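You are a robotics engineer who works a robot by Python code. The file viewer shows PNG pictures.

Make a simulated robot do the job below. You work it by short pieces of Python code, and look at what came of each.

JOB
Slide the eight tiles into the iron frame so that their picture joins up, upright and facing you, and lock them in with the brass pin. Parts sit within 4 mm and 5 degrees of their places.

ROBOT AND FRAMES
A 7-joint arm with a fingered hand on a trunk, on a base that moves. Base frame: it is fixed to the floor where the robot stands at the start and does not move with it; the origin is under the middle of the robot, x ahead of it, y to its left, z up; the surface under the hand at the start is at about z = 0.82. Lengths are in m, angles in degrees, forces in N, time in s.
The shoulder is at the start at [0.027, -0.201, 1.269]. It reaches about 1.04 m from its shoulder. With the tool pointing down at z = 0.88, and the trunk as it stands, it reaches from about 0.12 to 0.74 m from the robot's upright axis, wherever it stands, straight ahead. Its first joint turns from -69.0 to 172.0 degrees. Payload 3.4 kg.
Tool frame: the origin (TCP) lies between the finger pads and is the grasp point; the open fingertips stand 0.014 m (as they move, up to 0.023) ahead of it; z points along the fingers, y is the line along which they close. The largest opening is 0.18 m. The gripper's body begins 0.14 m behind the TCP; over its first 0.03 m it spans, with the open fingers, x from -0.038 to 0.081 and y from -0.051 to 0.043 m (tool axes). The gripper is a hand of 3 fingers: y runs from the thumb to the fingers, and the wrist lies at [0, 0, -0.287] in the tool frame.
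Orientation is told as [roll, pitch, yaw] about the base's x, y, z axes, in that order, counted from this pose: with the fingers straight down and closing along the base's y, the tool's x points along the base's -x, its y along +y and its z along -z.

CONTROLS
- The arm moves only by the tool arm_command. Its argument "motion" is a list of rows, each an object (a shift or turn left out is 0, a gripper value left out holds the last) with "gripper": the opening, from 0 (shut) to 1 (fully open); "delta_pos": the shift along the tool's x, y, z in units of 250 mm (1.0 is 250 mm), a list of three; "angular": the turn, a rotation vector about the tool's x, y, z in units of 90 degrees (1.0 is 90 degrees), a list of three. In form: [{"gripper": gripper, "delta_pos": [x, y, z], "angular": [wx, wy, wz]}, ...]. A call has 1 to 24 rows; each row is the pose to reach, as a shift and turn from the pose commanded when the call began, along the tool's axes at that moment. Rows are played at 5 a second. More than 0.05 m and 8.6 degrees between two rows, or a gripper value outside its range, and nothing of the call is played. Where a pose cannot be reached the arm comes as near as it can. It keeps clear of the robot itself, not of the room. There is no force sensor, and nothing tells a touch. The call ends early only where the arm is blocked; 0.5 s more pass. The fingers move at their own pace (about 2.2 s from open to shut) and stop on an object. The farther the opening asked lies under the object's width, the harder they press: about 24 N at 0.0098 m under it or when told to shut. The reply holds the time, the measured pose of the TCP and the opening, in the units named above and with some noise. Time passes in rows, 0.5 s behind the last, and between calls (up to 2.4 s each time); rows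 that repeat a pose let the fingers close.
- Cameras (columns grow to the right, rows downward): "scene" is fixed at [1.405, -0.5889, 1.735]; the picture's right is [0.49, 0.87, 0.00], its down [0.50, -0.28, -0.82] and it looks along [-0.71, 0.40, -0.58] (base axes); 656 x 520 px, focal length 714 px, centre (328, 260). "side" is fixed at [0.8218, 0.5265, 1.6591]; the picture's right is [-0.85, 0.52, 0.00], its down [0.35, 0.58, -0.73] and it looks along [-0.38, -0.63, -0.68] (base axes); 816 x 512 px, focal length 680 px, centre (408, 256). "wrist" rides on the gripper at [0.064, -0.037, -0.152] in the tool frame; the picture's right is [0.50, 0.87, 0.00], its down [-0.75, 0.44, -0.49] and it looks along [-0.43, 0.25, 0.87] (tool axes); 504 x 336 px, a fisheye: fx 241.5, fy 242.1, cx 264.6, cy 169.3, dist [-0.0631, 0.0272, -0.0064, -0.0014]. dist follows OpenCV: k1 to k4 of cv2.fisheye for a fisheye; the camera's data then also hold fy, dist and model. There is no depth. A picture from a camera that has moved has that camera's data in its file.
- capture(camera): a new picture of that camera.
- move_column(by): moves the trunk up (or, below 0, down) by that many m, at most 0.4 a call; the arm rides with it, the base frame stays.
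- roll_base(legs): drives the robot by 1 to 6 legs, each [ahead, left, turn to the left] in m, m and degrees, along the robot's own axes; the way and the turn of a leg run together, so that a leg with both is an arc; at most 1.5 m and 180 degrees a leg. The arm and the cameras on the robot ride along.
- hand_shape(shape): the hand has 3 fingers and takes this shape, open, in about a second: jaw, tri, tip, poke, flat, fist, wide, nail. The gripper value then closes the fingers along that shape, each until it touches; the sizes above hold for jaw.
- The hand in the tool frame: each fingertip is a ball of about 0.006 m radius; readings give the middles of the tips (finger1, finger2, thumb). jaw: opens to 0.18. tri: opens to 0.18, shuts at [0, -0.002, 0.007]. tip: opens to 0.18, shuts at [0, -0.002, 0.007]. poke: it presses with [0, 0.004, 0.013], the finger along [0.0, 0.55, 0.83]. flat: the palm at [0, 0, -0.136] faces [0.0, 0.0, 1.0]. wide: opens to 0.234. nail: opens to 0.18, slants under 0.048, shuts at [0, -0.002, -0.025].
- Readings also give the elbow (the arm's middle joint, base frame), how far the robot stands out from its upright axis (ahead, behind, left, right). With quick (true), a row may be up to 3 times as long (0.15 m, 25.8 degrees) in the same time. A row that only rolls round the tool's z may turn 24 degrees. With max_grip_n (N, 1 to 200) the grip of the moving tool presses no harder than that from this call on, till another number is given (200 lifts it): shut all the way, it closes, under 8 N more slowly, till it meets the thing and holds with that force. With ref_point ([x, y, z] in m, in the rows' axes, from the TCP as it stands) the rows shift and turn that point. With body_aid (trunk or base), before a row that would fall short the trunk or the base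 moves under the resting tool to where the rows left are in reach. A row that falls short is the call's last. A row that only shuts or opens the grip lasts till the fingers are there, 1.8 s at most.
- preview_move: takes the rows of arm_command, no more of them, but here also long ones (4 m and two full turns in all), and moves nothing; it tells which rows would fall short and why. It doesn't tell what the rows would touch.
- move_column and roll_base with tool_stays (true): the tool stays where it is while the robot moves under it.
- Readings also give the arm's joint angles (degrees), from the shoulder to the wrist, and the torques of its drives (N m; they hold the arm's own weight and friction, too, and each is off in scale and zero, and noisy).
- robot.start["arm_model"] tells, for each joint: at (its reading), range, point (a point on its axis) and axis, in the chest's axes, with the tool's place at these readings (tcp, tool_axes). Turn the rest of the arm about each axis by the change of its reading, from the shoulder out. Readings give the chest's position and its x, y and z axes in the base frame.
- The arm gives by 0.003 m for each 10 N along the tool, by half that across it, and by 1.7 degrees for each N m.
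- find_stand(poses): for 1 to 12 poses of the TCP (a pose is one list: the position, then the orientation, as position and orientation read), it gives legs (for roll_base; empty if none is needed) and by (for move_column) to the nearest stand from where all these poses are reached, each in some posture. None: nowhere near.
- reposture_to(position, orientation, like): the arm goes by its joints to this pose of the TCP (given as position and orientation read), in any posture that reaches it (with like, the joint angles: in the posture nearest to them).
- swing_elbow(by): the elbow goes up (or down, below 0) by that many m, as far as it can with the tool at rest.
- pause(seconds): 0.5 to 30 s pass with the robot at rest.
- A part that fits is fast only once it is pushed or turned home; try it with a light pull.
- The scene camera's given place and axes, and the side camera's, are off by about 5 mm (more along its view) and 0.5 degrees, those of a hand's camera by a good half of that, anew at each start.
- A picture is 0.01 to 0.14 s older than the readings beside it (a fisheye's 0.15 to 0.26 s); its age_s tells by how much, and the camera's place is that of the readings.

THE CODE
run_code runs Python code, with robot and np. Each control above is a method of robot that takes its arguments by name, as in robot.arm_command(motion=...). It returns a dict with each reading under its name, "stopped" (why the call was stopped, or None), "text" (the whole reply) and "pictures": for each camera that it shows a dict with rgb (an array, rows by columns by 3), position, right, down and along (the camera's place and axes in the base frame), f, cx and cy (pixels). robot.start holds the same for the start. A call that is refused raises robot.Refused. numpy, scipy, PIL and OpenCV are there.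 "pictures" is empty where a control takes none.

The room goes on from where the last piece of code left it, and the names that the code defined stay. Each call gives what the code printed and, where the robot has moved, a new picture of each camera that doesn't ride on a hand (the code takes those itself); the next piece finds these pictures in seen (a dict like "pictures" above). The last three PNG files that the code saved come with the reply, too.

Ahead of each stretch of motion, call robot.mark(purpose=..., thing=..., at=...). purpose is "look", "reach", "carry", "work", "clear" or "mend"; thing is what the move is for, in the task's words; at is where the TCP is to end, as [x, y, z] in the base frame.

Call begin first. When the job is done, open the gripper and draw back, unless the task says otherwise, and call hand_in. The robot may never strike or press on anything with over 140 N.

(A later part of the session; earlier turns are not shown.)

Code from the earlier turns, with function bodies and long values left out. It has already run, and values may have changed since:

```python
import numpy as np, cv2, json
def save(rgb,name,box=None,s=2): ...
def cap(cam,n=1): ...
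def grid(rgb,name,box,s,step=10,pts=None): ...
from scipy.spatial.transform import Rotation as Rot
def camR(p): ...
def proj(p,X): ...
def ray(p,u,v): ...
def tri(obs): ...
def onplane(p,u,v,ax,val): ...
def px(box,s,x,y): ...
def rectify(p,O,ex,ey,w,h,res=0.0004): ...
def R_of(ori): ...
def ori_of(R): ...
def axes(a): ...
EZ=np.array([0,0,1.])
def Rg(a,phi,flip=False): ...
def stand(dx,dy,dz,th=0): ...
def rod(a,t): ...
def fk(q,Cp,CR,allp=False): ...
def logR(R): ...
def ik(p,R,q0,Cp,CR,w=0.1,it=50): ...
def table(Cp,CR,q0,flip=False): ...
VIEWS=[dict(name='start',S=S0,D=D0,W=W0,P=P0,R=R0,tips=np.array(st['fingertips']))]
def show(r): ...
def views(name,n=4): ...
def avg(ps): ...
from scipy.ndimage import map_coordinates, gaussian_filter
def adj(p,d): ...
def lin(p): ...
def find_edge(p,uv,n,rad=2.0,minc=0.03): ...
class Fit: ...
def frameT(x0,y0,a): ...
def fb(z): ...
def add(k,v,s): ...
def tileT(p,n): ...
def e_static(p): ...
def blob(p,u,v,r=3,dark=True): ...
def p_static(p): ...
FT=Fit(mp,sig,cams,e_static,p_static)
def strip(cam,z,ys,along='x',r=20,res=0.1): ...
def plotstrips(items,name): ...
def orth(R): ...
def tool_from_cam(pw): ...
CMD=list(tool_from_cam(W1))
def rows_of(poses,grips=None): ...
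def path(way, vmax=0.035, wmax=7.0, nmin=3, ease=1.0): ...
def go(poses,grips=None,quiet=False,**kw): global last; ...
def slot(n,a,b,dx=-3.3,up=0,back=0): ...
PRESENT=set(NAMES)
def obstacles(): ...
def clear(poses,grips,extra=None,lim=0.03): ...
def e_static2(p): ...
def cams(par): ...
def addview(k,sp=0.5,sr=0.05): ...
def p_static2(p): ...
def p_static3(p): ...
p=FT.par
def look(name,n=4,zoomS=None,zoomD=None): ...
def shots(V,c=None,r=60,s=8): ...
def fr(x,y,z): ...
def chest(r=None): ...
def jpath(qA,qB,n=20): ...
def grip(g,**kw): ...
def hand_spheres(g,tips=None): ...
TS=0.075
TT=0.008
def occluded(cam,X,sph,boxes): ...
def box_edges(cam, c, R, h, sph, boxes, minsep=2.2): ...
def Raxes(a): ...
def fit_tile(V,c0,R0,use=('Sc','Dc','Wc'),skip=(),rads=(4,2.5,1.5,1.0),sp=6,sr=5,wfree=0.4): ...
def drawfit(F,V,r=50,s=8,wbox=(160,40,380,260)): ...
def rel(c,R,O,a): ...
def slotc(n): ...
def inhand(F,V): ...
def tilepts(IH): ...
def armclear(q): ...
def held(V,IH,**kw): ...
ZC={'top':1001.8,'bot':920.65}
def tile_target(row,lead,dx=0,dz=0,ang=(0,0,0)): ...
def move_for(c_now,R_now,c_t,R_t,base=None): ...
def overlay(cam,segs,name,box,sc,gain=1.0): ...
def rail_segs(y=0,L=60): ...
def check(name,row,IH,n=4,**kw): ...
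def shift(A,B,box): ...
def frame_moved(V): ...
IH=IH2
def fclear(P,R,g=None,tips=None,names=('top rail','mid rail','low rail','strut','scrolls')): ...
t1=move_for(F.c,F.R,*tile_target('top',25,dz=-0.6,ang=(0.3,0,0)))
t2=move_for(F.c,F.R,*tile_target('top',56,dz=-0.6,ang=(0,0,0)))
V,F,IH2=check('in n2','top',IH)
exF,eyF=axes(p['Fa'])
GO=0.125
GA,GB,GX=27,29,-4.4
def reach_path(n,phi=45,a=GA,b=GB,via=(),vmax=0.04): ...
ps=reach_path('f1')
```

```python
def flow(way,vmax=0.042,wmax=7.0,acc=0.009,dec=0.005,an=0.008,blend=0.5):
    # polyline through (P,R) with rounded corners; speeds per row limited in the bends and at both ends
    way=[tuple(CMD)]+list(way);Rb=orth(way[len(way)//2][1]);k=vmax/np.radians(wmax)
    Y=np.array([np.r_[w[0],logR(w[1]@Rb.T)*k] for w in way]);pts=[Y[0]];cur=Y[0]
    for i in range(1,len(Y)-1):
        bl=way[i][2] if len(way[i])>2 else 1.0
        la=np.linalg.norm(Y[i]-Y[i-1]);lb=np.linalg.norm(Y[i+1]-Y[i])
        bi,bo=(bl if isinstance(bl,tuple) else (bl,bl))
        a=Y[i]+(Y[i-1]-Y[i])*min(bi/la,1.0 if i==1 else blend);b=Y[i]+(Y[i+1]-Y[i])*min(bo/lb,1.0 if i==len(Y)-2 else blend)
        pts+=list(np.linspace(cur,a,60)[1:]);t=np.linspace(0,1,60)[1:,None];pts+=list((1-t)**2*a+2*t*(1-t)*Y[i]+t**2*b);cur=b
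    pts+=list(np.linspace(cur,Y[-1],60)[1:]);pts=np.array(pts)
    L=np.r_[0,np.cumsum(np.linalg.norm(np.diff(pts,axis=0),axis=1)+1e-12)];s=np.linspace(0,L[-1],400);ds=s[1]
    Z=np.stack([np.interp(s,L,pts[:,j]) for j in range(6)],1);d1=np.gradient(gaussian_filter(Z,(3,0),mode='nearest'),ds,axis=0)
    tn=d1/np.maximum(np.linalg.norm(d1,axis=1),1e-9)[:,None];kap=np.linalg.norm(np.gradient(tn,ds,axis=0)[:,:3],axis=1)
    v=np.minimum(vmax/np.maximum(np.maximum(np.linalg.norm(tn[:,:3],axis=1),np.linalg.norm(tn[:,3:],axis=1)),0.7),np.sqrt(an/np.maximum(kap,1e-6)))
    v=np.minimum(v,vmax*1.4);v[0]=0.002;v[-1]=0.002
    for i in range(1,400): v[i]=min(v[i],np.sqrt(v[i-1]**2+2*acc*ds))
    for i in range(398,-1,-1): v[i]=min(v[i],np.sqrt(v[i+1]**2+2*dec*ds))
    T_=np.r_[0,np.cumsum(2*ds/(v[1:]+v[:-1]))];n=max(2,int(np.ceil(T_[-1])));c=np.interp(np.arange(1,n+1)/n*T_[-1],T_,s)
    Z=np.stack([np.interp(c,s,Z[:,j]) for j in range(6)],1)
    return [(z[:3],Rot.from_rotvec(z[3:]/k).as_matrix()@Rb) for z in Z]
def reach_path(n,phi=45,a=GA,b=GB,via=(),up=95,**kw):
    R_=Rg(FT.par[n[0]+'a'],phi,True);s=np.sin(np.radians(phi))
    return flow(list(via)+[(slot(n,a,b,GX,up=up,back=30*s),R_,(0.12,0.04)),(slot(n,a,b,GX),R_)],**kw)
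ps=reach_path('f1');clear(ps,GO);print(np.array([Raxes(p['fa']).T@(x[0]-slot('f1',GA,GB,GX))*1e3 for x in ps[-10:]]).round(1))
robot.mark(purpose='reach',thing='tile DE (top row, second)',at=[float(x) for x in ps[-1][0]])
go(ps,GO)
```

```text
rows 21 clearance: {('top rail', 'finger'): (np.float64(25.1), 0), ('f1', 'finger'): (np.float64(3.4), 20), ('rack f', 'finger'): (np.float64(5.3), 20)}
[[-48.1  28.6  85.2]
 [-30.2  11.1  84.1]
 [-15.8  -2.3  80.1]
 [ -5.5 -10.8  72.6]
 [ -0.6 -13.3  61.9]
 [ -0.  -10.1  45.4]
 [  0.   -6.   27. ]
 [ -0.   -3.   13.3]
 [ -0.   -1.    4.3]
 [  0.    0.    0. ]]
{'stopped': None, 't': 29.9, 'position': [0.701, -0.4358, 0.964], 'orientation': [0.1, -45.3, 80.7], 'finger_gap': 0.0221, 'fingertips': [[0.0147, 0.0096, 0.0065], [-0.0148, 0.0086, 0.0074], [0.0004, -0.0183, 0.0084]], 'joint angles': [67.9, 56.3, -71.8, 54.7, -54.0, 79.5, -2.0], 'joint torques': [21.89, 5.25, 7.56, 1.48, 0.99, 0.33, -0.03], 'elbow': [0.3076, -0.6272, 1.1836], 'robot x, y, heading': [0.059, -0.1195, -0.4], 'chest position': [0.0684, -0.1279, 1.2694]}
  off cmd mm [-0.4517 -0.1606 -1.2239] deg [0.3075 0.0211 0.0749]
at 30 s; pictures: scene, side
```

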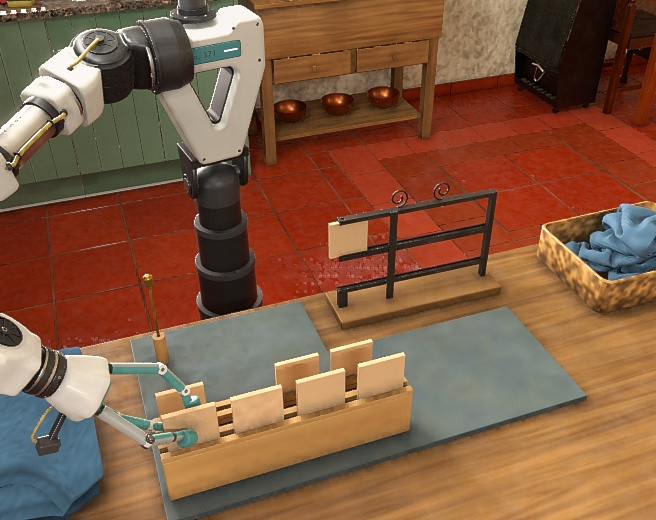

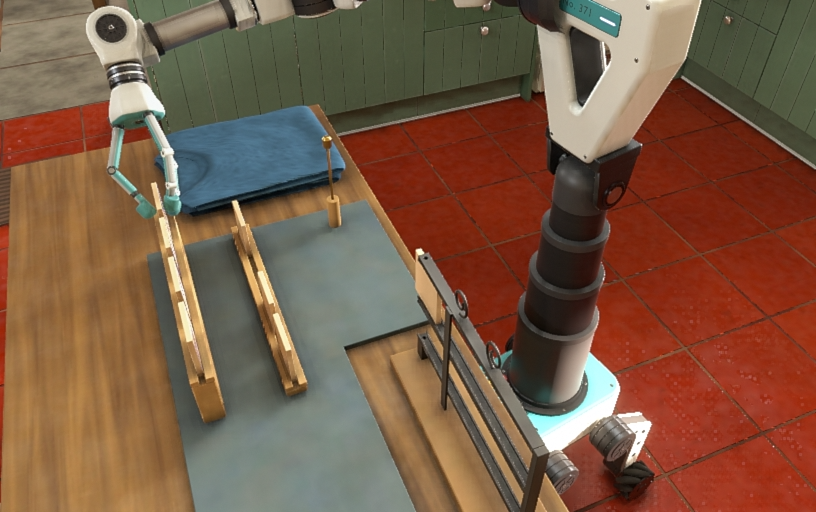

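```python
def tcp_est(V):
    return 0.5*(V['Pt']+V['P'])
def centring(n,name=None):
    V=look(name or 'at '+n);PRESENT.discard(n);p=FT.par
    F=fit_tile(V,slotc(n),Raxes(p[n[0]+'a']),rads=(3,1.5,1.0),wfree=1.5,sp=2,sr=1.5);F.report()
    w=np.array([F.par['w%d'%i] for i in range(3)])*1e-3;B=Raxes(p[n[0]+'a'])
    print('tile vs slot',rel(F.c,F.R,slotc(n),p[n[0]+'a']))
    print('TCP-tile centre: cmd',(B.T@(CMD[0]-F.c)*1e3).round(1),'reading',(B.T@(V['P']-F.c)*1e3).round(1),'cam',(B.T@(V['Pt']-F.c)*1e3).round(1),'vision',(B.T@(V['Pt']+w-F.c)*1e3).round(1))
    V['vis']=B.T@(V['Pt']+w-F.c)*1e3
    return V,F
for v_ in VIEWS[-5:]: print(v_['name'],(Raxes(10).T@(v_['P']-v_['cmd'][0])*1e3).round(1),(Raxes(10).T@(v_['Pt']-v_['cmd'][0])*1e3).round(1))
V,F=centring('f1');drawfit(F,V)
```

```text
lift n2 [ 1.2  0.2 -0.4] [ 0.  -0.3  0.4]
B n2 [1.5 0.4 0.6] [-0.7 -0.7  1.3]
mouth n2 [ 0.8 -0.2  0.8] [-0.2  0.   1.2]
enter n2 [ 0.4  0.4 -0.2] [-0.1 -0.5  1.9]
in n2 [-1.3 -0.3  1.1] [0.4 0.3 1. ]
cam-tool off cmd [-1.0112 -0.2453 -0.7579] [0.214  0.0276 0.1131]
x=0.19(0.12) y=-0.08(0.11) z=-0.02(0.17) rx=0.41(0.13) ry=-0.27(0.15) rz=-0.65(0.12) w0=1.05(0.13) w1=-0.40(0.97) w2=0.35(0.29) cost 43.4
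tile vs slot (array([ 0.1948, -0.0787, -0.0245]), array([ 0.4078, -0.2664, -0.6496]))
TCP-tile centre: cmd [ -4.6 -10.4   8.5] reading [ -5.  -10.7   7.3] cam [ -5.6 -10.8   7.8] vision [ -4.5 -11.1   8.1]
at 30 s; pictures: s0.png, w0.png
```

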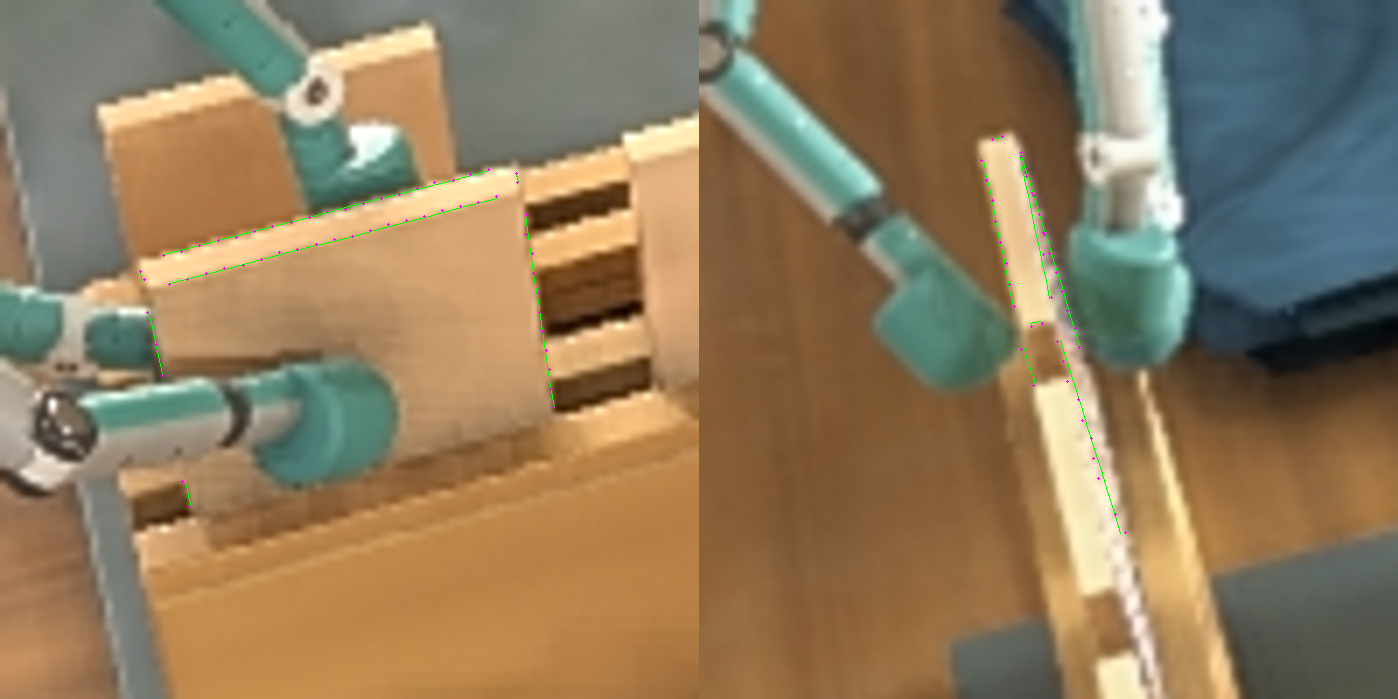

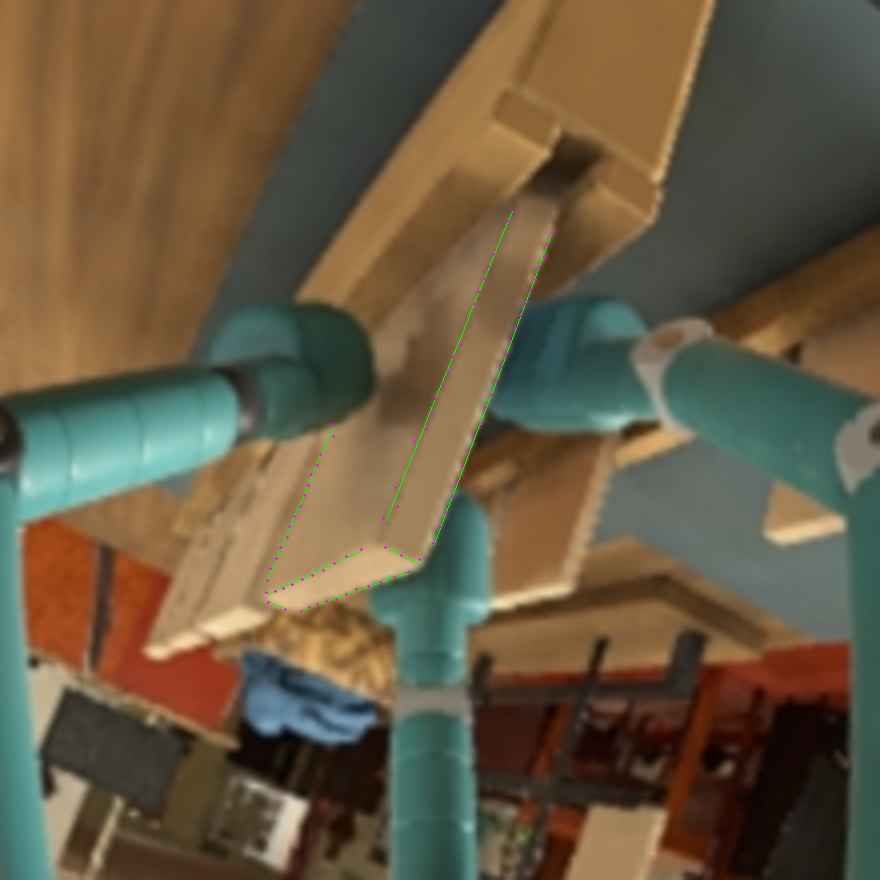

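```python
grip(0.0)
V=look('grip f1')
F=fit_tile(V,slotc('f1'),Raxes(p['fa']),rads=(4,2.5,1.5,1.0),wfree=1.5);F.report();print(rel(F.c,F.R,slotc('f1'),p['fa']))
def inhand_cmd(F): return CMD[1].T@(F.c-CMD[0]),CMD[1].T@F.R
IH=inhand_cmd(F)
def carry_path(row,lead,lift=0.03,over=None,IHn=None,**kw):
    # lift out of the groove, swing across in front of the frame, and end in line with the channel
    c,R=tile_target(row,lead);IHn=IHn or IH
    Re=Rg(FT.par['Fa'],45,True);Pe=c-Re@IHn[0]
    up=CMD[0]+EZ*(over if over else 0.06)
    pre=Pe-eyF*0.035+exF*0.012;pre[2]=Pe[2]+0.3*(up[2]-Pe[2])
    return flow([(up,CMD[1],(up[2]-CMD[0][2]-0.018,0.08)),(pre,Re,(0.08,0.03)),(Pe,Re)],**kw)
ps=carry_path('top',-45);clear(ps,0.0,extra=tilepts(IH),lim=0.05);print(np.array([x[0] for x in ps]))
```

```text
{'stopped': None, 't': 31.1, 'position': [0.7011, -0.4355, 0.9642], 'orientation': [0.1, -45.3, 80.7], 'finger_gap': 0.0091, 'fingertips': [[0.01, 0.0062, 0.0072], [-0.0062, 0.004, 0.0069], [0.0, -0.0135, 0.0081]], 'joint angles': [67.9, 56.3, -71.8, 54.7, -54.0, 79.5, -2.0], 'joint torques': [21.07, 5.58, 7.25, 1.43, 0.88, 0.28, -0.01], 'elbow': [0.3076, -0.6272, 1.1836], 'robot x, y, heading': [0.059, -0.1195, -0.4], 'chest position': [0.0684, -0.1278, 1.2694]}
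  off cmd mm [-0.3517  0.1394 -1.0239] deg [0.3075 0.0211 0.0749]
cam-tool off cmd [-0.9407  0.064  -0.5283] [0.2264 0.006  0.1325]
x=-0.11(0.17) y=0.11(0.12) z=-0.05(0.19) rx=1.10(0.17) ry=0.00(0.18) rz=-2.74(0.14) w0=-0.20(0.17) w1=3.13(1.00) w2=-1.49(0.31) cost 70.0
(array([-0.11  ,  0.1129, -0.0462]), array([ 1.0975,  0.0049, -2.7428]))
rows 18 clearance: {('rack f', 'finger'): (np.float64(13.9), 0), ('rack f', 'held'): (np.float64(-9.1), 0), ('f2', 'finger'): (np.float64(41.5), 5), ('f2', 'held'): (np.float64(12.2), 3), ('top rail', 'held'): (np.float64(45.6), 17), ('mid rail', 'held'): (np.float64(44.1), 17)}
[[ 0.7015 -0.4356  0.9717]
 [ 0.7013 -0.4355  0.987 ]
 [ 0.6977 -0.4318  1.002 ]
 [ 0.6887 -0.4227  1.0132]
 [ 0.6728 -0.4066  1.0207]
 [ 0.6497 -0.3833  1.0231]
 [ 0.6211 -0.3543  1.0221]
 [ 0.5917 -0.3245  1.021 ]
 [ 0.5622 -0.2947  1.0198]
 [ 0.5328 -0.2649  1.0187]
 [ 0.5051 -0.2369  1.0176]
 [ 0.4811 -0.2124  1.0166]
 [ 0.4615 -0.1906  1.0156]
 [ 0.4465 -0.1713  1.0144]
 [ 0.4364 -0.1549  1.0132]
 [ 0.4308 -0.1416  1.012 ]
 [ 0.4289 -0.1324  1.0109]
 [ 0.4283 -0.128   1.0103]]
at 31 s; pictures: scene, side
```

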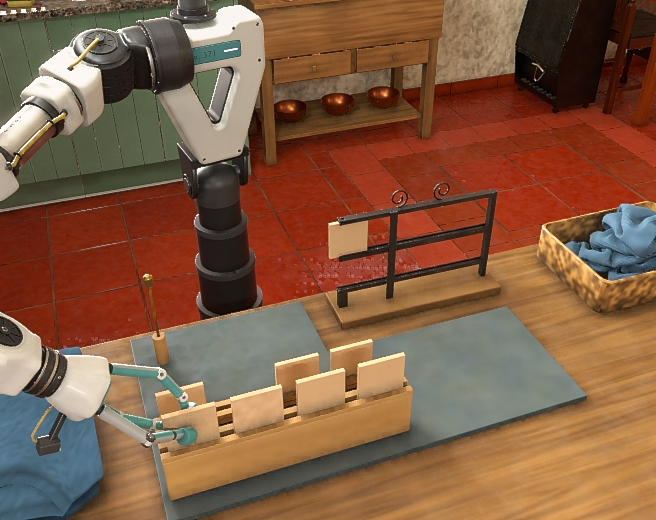

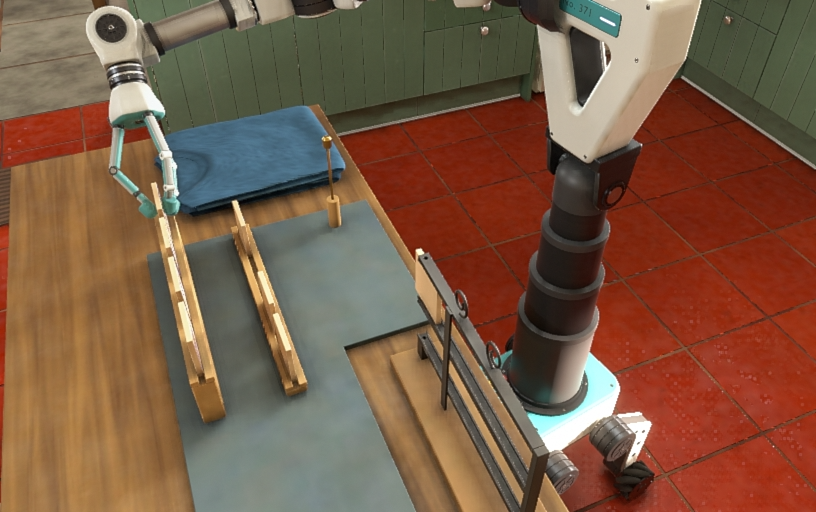

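```python
V=look('grip f1 b')
F=fit_tile(V,slotc('f1'),Raxes(p['fa']),rads=(4,2.5,1.5,1.0),wfree=1.5);F.report();print(rel(F.c,F.R,slotc('f1'),p['fa']));drawfit(F,V)
a=np.hstack([VIEWS[-3]['W']['rgb'][80:220,180:350],VIEWS[-2]['W']['rgb'][80:220,180:350]]);b=np.hstack([V['W']['rgb'][80:220,180:350],[v for v in VIEWS if v['name']=='B n2'][0]['W']['rgb'][80:220,180:350]])
save(np.vstack([a,b]),'w1.png',s=4)
```

```text
cam-tool off cmd [-0.9407  0.064  -0.5283] [0.2264 0.006  0.1325]
x=-0.18(0.17) y=0.12(0.12) z=-0.12(0.20) rx=1.11(0.17) ry=-0.00(0.18) rz=-2.78(0.14) w0=-0.24(0.16) w1=2.87(1.00) w2=-1.53(0.30) cost 74.0
(array([-0.1758,  0.1188, -0.1166]), array([ 1.1097, -0.0009, -2.7833]))
at 31 s; pictures: s0.png, w0.png, w1.png
```

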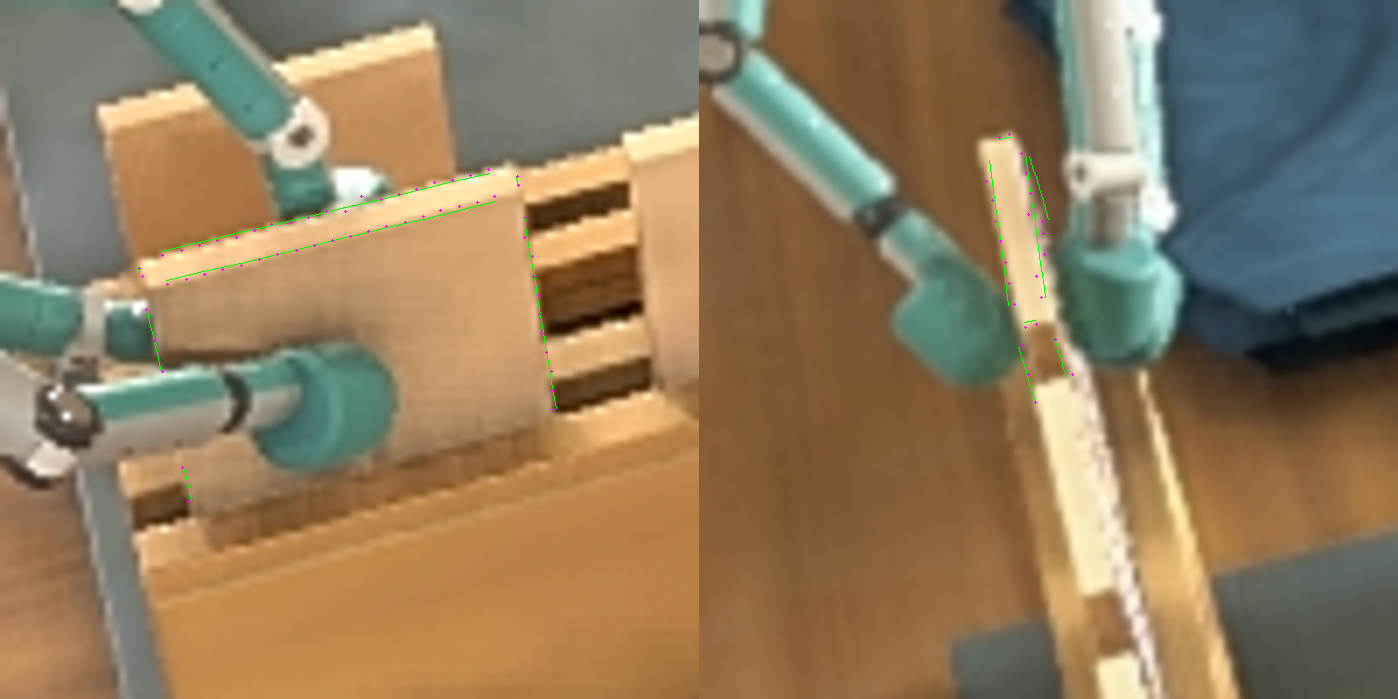

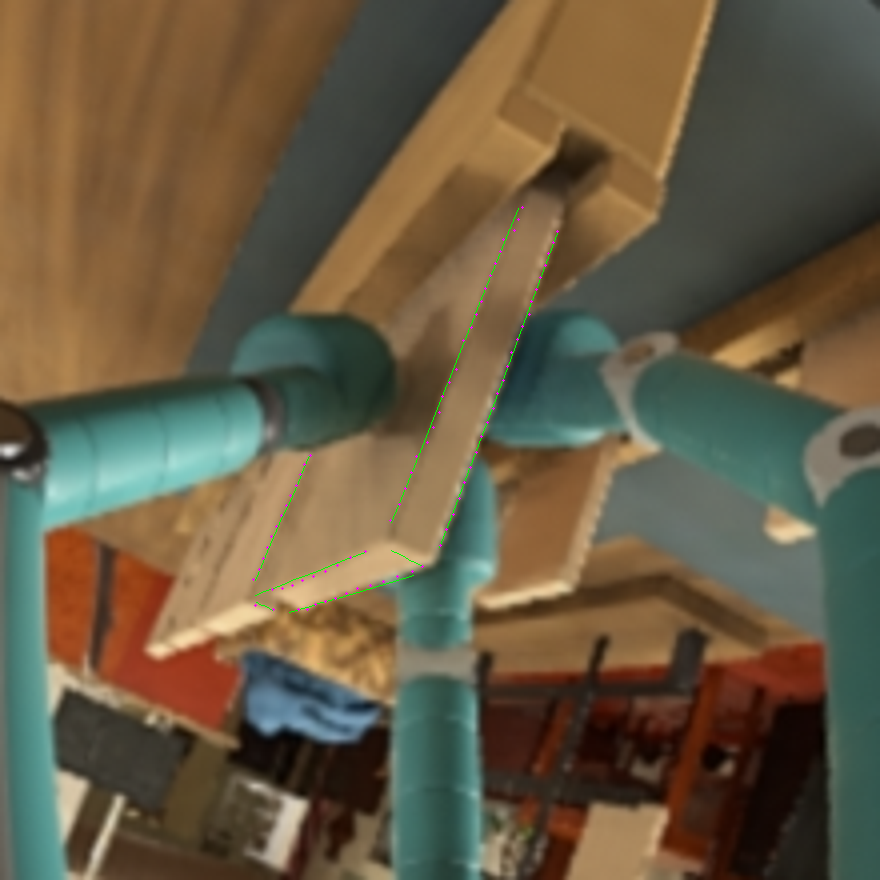

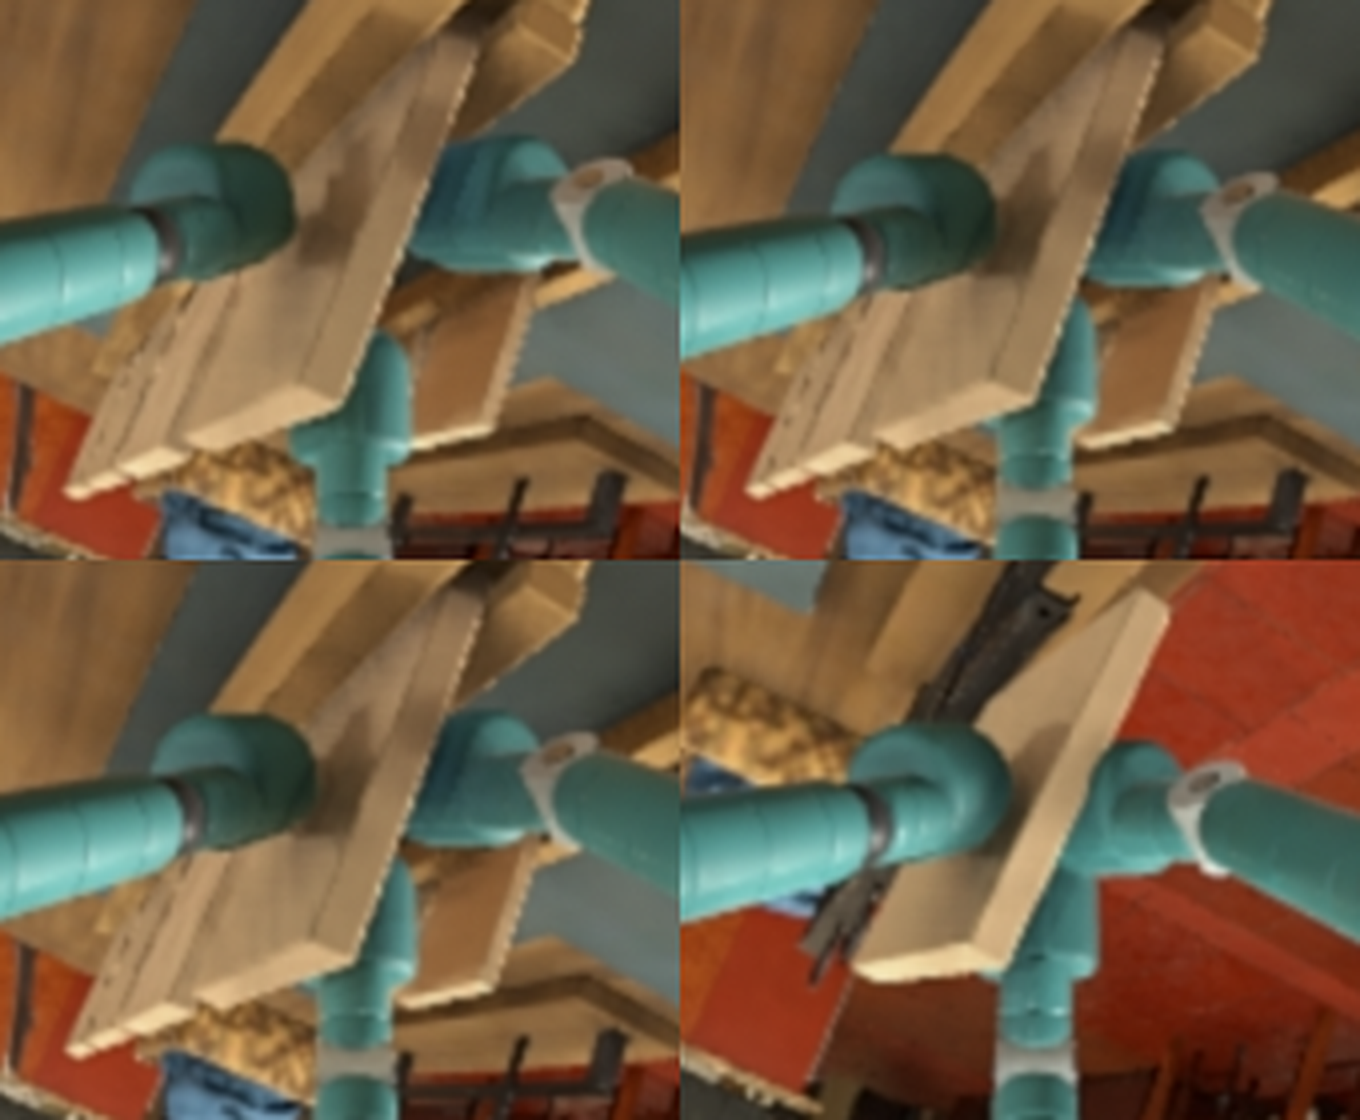

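```python
def nominal_IH(n): return CMD[1].T@(slotc(n)-CMD[0]),CMD[1].T@Raxes(FT.par[n[0]+'a'])
IH=nominal_IH('f1')
ps=[tuple(CMD)]*2+carry_path('top',-42,over=0.07);clear(ps,0.0,extra=tilepts(IH),lim=0.05)
robot.mark(purpose='carry',thing='tile DE (top row, second)',at=[float(x) for x in ps[-1][0]])
go(ps,0.0)
```

```text
rows 21 clearance: {('rack f', 'finger'): (np.float64(11.7), 0), ('rack f', 'held'): (np.float64(-10.7), 0), ('f2', 'finger'): (np.float64(46.1), 7), ('f2', 'held'): (np.float64(13.2), 6), ('top rail', 'held'): (np.float64(42.0), 20), ('mid rail', 'held'): (np.float64(42.0), 20)}
{'stopped': None, 't': 36.1, 'position': [0.4285, -0.1251, 1.0113], 'orientation': [0.2, -45.0, 79.7], 'finger_gap': 0.0101, 'fingertips': [[0.0051, 0.0037, 0.0042], [-0.0029, 0.005, 0.0069], [0.0006, -0.0103, 0.0064]], 'joint angles': [69.5, 63.9, -76.6, 130.3, -87.4, 48.3, 69.9], 'joint torques': [14.51, 3.28, 7.71, 2.09, 1.0, -0.43, -0.04], 'elbow': [0.2668, -0.6564, 1.1998], 'robot x, y, heading': [0.059, -0.1195, -0.4], 'chest position': [0.0686, -0.1273, 1.2647]}
  off cmd mm [-0.2091 -0.158   1.    ] deg [0.0255 0.1391 0.3186]
at 36 s; pictures: scene, side
```

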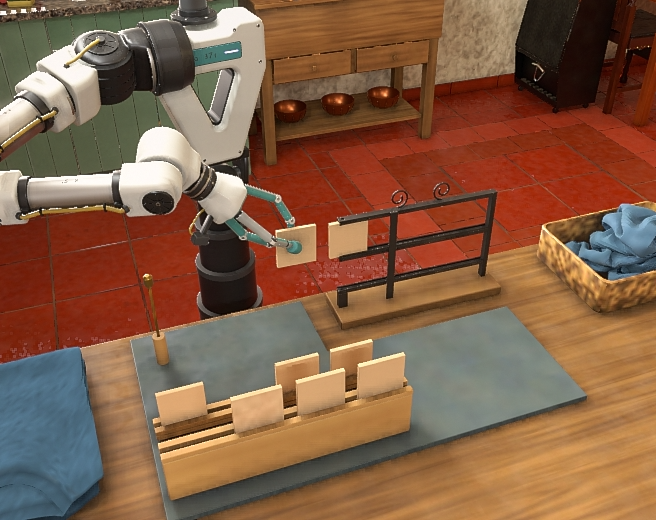

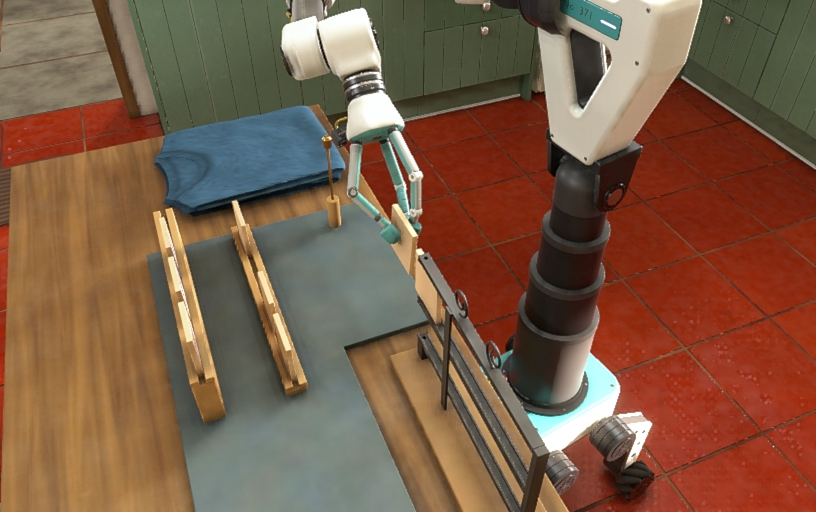

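```python
INFRAME={'top':56.3,'bot':None}
_obs0=obstacles
def obstacles():
    O=_obs0();p=FT.par;ex,ey=axes(p['Fa'])
    for row,lead in INFRAME.items():
        if lead is not None: O['tiles '+row]=(fr(0,0,0),np.array([ex,ey,EZ]),np.array([-4,lead-75,ZC[row]-38])*1e-3,np.array([4,lead+20,ZC[row]+37])*1e-3)
    return O
def check(name,row,IH,n=4,**kw):
    V=look(name,n);kw.setdefault('wfree',1.5)
    F=fit_tile(V,CMD[0]+CMD[1]@IH[0],CMD[1]@IH[1],**kw);F.report();IH2=inhand_cmd(F);t,a=rel(F.c,F.R,fr(0,-37.5,ZC[row]),FT.par['Fa'])
    print('tile x,lead,z',t.round(2),'ang',a.round(2),'| in hand',(IH2[0]*1e3).round(1),'slip',((IH2[0]-IH[0])*1e3).round(1),np.degrees(logR(IH[1].T@IH2[1])).round(2))
    return V,F,IH2
V,F,IH2=check('mouth f1','top',IH);drawfit(F,V)
```

```text
cam-tool off cmd [-1.0701  0.5658  1.2104] [-0.036   0.2141  0.3357]
x=-3.68(0.15) y=-1.00(0.15) z=2.95(0.18) rx=-1.86(0.19) ry=0.88(0.12) rz=-0.31(0.11) w0=-3.64(0.17) w1=1.39(0.42) w2=2.16(0.29) cost 87.0
tile x,lead,z [ -3.68 -43.     2.95] ang [-1.86  0.88 -0.31] | in hand [-2.8 -0.7 10.6] slip [-1.4  3.7 -2.8] [-1.86  0.88 -0.31]
at 36 s; pictures: s0.png, w0.png
```

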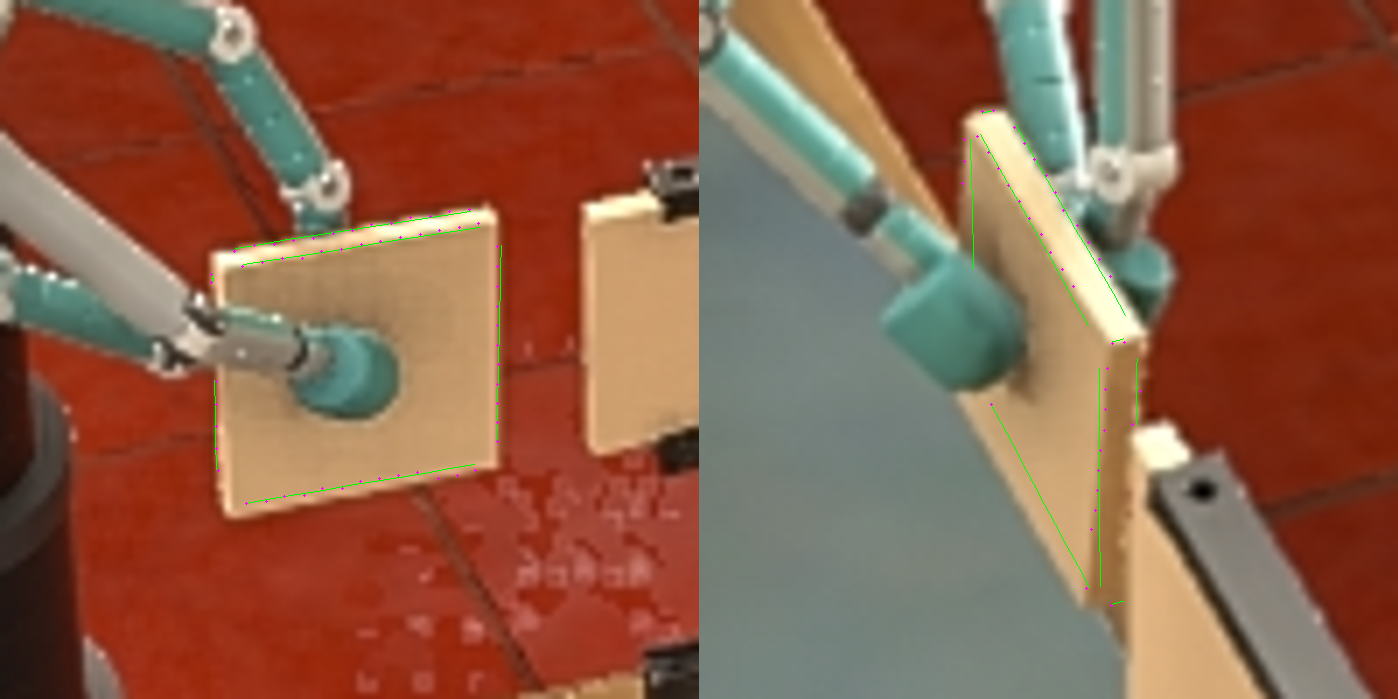

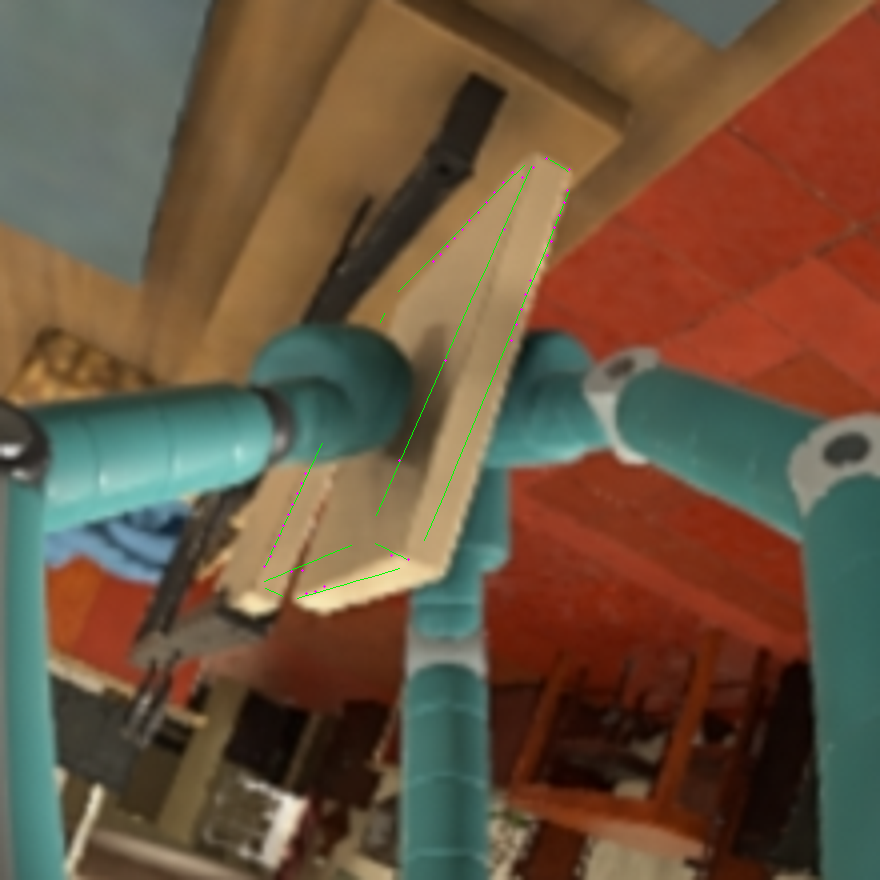

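```python
from scipy.optimize import minimize
def gradimg(p,s):
    k='g%.1f'%s
    if k not in p:
        im=lin(p);gx=gaussian_filter(im,(s,s,0),order=(0,1,0));gy=gaussian_filter(im,(s,s,0),order=(1,0,0))
        p[k]=np.stack([(gx*gx).sum(2),(gx*gy).sum(2),(gy*gy).sum(2)],2).astype(np.float32)
    return p[k]
def coarse(V,c0,R0,use=('Sc','Dc','Wc'),skip=(),sr=5.,sp=1.8,n=1500,seed=0):
    sph=hand_spheres(0,V['tips']);sph=sph[sph[:,4]<2];sph=np.c_[V['Pt']+sph[:,:3]@V['Rt'].T,sph[:,3]+0.002]
    boxes=[v for k,v in obstacles().items() if k not in skip and k!='table'];h=np.array([TT,TS,TS])/2;S={}
    for k in use:
        X=[];D=[]
        for A,B,t0,t1 in box_edges(V[k],c0,R0,h,sph,boxes):
            e=proj(V[k],[c0+R0@(A+(B-A)*t0),c0+R0@(A+(B-A)*t1)]);m=int(np.clip(np.linalg.norm(e[1]-e[0])/3,1,14))
            for t in np.linspace(t0,t1,m+2)[1:-1]: X.append(A+(B-A)*t);D.append((B-A)/np.linalg.norm(B-A)*1e-4)
        S[k]=(np.array(X),np.array(D))
    def pose(z): return c0+R0@z[:3]*1e-3*sp,R0@Rot.from_rotvec(np.radians(z[3:6]*sr)).as_matrix()
    def cost(z,s):
        c,R=pose(z);tot=0
        for k,(X,D) in S.items():
            Xw=c+X@R.T
            if k=='Wc': Xw=Xw-np.array([0.6+z[6],0.5,0.8+z[7]])*1e-3
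            uv=proj(V[k],np.vstack([Xw,Xw+D@R.T]));d=uv[len(X):]-uv[:len(X)];d/=np.linalg.norm(d,axis=1)[:,None];uv=uv[:len(X)].astype(np.float32)
            G=cv2.remap(gradimg(V[k],s),uv[None,:,0],uv[None,:,1],cv2.INTER_LINEAR)[0]
            g=np.sqrt(np.maximum(G[:,0]*d[:,1]**2-2*G[:,1]*d[:,0]*d[:,1]+G[:,2]*d[:,0]**2,0))
            tot+=np.sqrt(g*s).sum()
        return -tot+0.08*(z**2).sum()
    rg=np.random.default_rng(seed);Z=rg.normal(size=(n,8));Z[0]=0;Z[:,6:]*=0.5;cs=np.array([cost(z,1.3) for z in Z]);out=[]
    for i in np.argsort(cs)[:8]:
        o=minimize(cost,Z[i],args=(1.3,),method='Nelder-Mead',options=dict(maxfev=300,initial_simplex=Z[i]+np.vstack([np.zeros(8),np.eye(8)*0.4])))
        o=minimize(cost,o.x,args=(0.7,),method='Nelder-Mead',options=dict(maxfev=400,initial_simplex=o.x+np.vstack([np.zeros(8),np.eye(8)*0.2])));out.append((o.fun,o.x))
    out.sort(key=lambda x:x[0]);print('coarse',[round(float(x[0]),1) for x in out])
    return pose(out[0][1])
def check(name,row,IH,n=4,V=None,glob=True,**kw):
    V=V or look(name,n);kw.setdefault('wfree',1.5);c,R=CMD[0]+CMD[1]@IH[0],CMD[1]@IH[1]
    if glob: c,R=coarse(V,c,R);kw.setdefault('rads',(2.0,1.3,1.0))
    else: kw.setdefault('rads',(2.5,1.5,1.0))
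    F=fit_tile(V,c,R,**kw);F.report();IH2=inhand_cmd(F);t,a=rel(F.c,F.R,fr(0,-37.5,ZC[row]),FT.par['Fa'])
    print('tile x,lead,z',t.round(2),'ang',a.round(2),'| in hand',(IH2[0]*1e3).round(1),'slip',((IH2[0]-IH[0])*1e3).round(1),np.degrees(logR(IH[1].T@IH2[1])).round(2))
    return V,F,IH2
V,F,IH2=check('','top',IH,V=V);drawfit(F,V)
```

```text
coarse [-66.7, -66.7, -66.6, -66.5, -66.5, -66.4, -66.2, -66.1]
x=0.09(0.11) y=-0.38(0.13) z=-0.01(0.15) rx=-0.54(0.14) ry=-0.07(0.10) rz=0.63(0.09) w0=1.43(0.13) w1=0.77(0.32) w2=1.25(0.20) cost 39.5
tile x,lead,z [ -1.78 -43.51   2.44] ang [-2.05 -3.41  1.94] | in hand [-2.1 -2.6 10.6] slip [-0.7  1.8 -2.8] [-2.05 -3.41  1.94]
at 36 s; pictures: s0.png, w0.png
```

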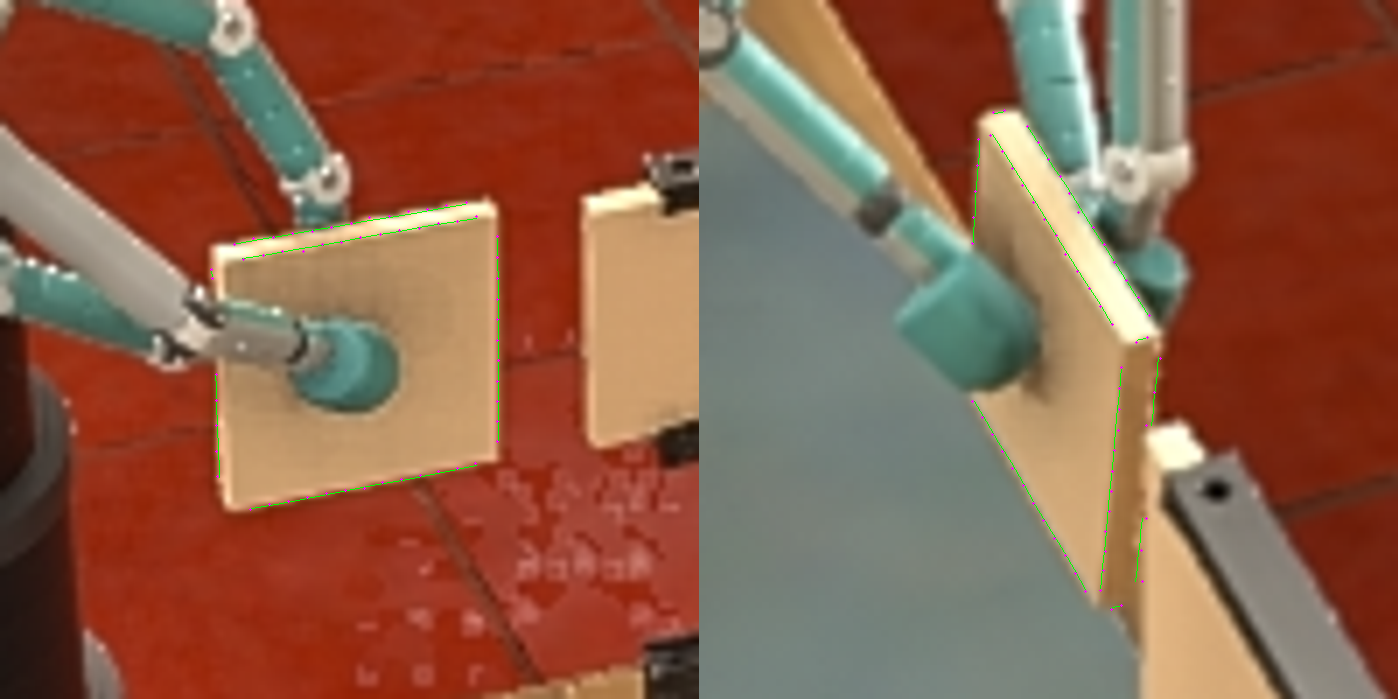

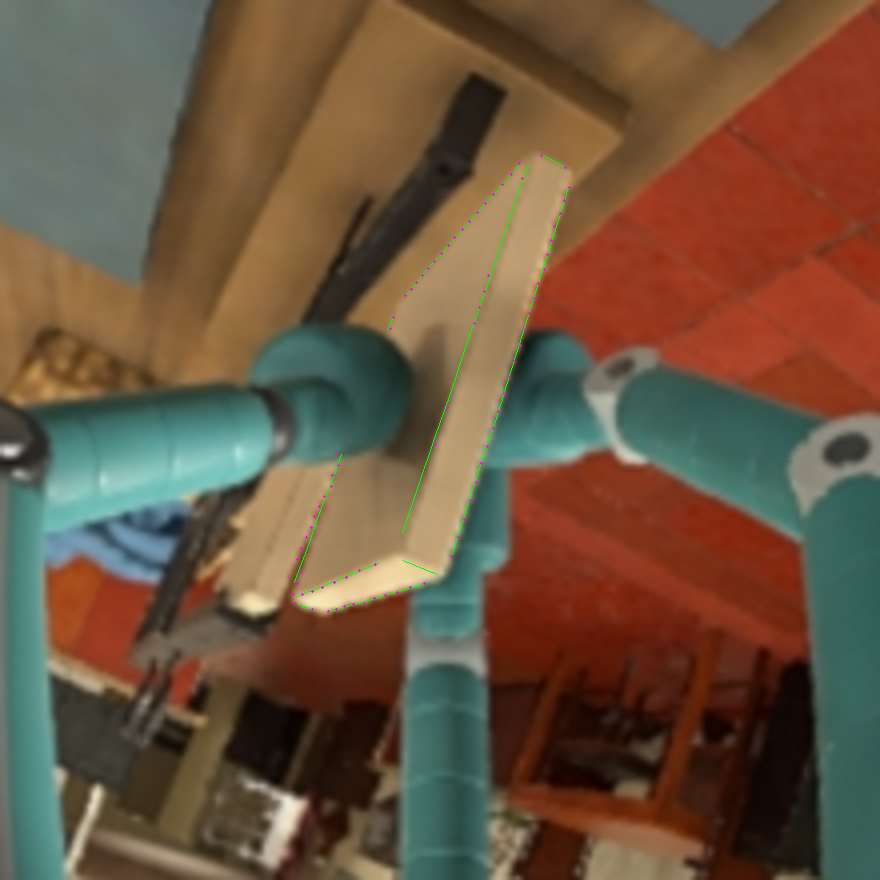

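```python
IH=IH2
c_,R_=tile_target('top',56.3,dz=-0.8);F1=fit_tile(V,c_,R_,use=('Sc','Dc'),skip=('tiles top',),rads=(1.5,1.0),sp=2,sr=1);print('resting tile',rel(F1.c,F1.R,fr(0,-37.5,ZC['top']),p['Fa']))
DZ=-0.3
def slide(F,row,leads,dz=None,vmax=0.016,ang=(0,0,0),dx=0,**kw):
    dz=DZ if dz is None else dz
    way=[(*move_for(F.c,F.R,*tile_target(row,l,dx=dx,dz=dz,ang=ang)),0.004) for l in leads]
    return flow(way,vmax=vmax,wmax=4,dec=0.007,an=0.012,**kw)
ps=slide(F,'top',[-27,-3]);print(len(ps))
robot.mark(purpose='work',thing='tile DE (top row, second)',at=[float(x) for x in slide(F,'top',[60])[-1][0]])
go(ps,0.0)
```

```text
resting tile (array([-0.2263, 57.021 , -0.3718]), array([ 0.0537, -0.2164,  0.3155]))
5
{'stopped': None, 't': 37.6, 'position': [0.4372, -0.0859, 1.0067], 'orientation': [5.2, -47.1, 73.8], 'finger_gap': 0.0101, 'fingertips': [[0.0051, 0.0037, 0.0042], [-0.0029, 0.005, 0.0069], [0.0006, -0.0103, 0.0064]], 'joint angles': [68.9, 57.5, -77.0, 127.7, -90.8, 46.7, 77.5], 'joint torques': [16.33, 1.6, 7.76, 2.78, 0.85, -0.59, 0.04], 'elbow': [0.3023, -0.6314, 1.183], 'robot x, y, heading': [0.059, -0.1195, -0.4], 'chest position': [0.0688, -0.127, 1.2647]}
  off cmd mm [-0.6459 -0.3363 -0.6897] deg [ 0.2385  0.0439 -0.0392]
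at 38 s; pictures: scene, side
```

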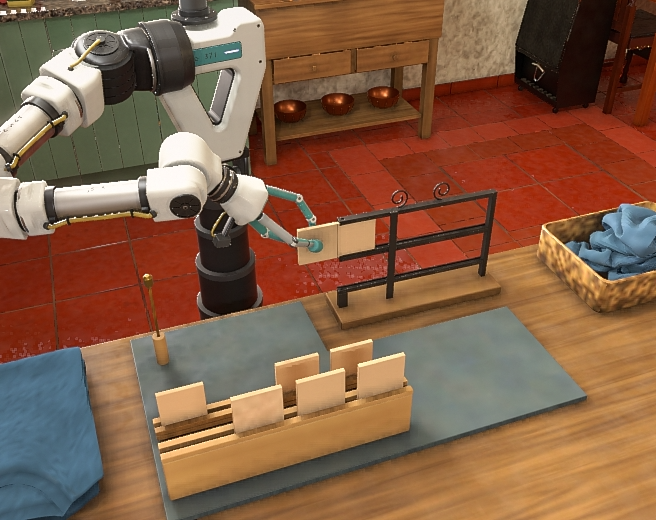

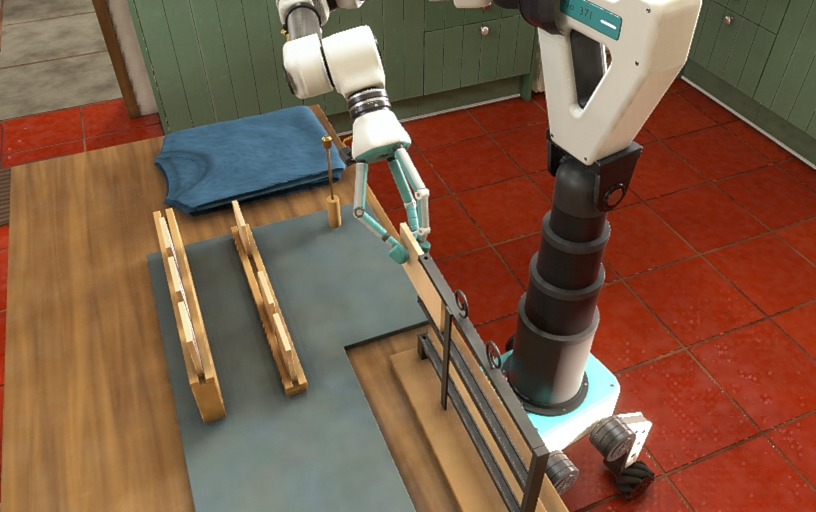

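```python
INFRAME['top']=72
V,F,IH2=check('mouth2 f1','top',IH,glob=False);frame_moved(V);drawfit(F,V)
```

```text
cam-tool off cmd [ 0.1163 -1.4451  0.5774] [0.1429 0.1543 0.0056]
x=0.32(0.13) y=0.20(0.16) z=-0.01(0.19) rx=1.13(0.14) ry=-0.15(0.09) rz=-0.98(0.10) w0=0.52(0.14) w1=1.84(0.37) w2=1.82(0.23) cost 53.1
tile x,lead,z [ 0.32 -2.8  -0.31] ang [ 1.13 -0.15 -0.98] | in hand [-2.2 -2.9 10.8] slip [-0.2 -0.3  0.1] [ 1.13 -0.15 -0.98]
frame shift px (array([-0.01, -0.02], dtype=float32), 0.948) (array([0.  , 0.12], dtype=float32), 0.936) (array([-0.05,  0.05], dtype=float32), 0.997)
at 38 s; pictures: s0.png, w0.png
```

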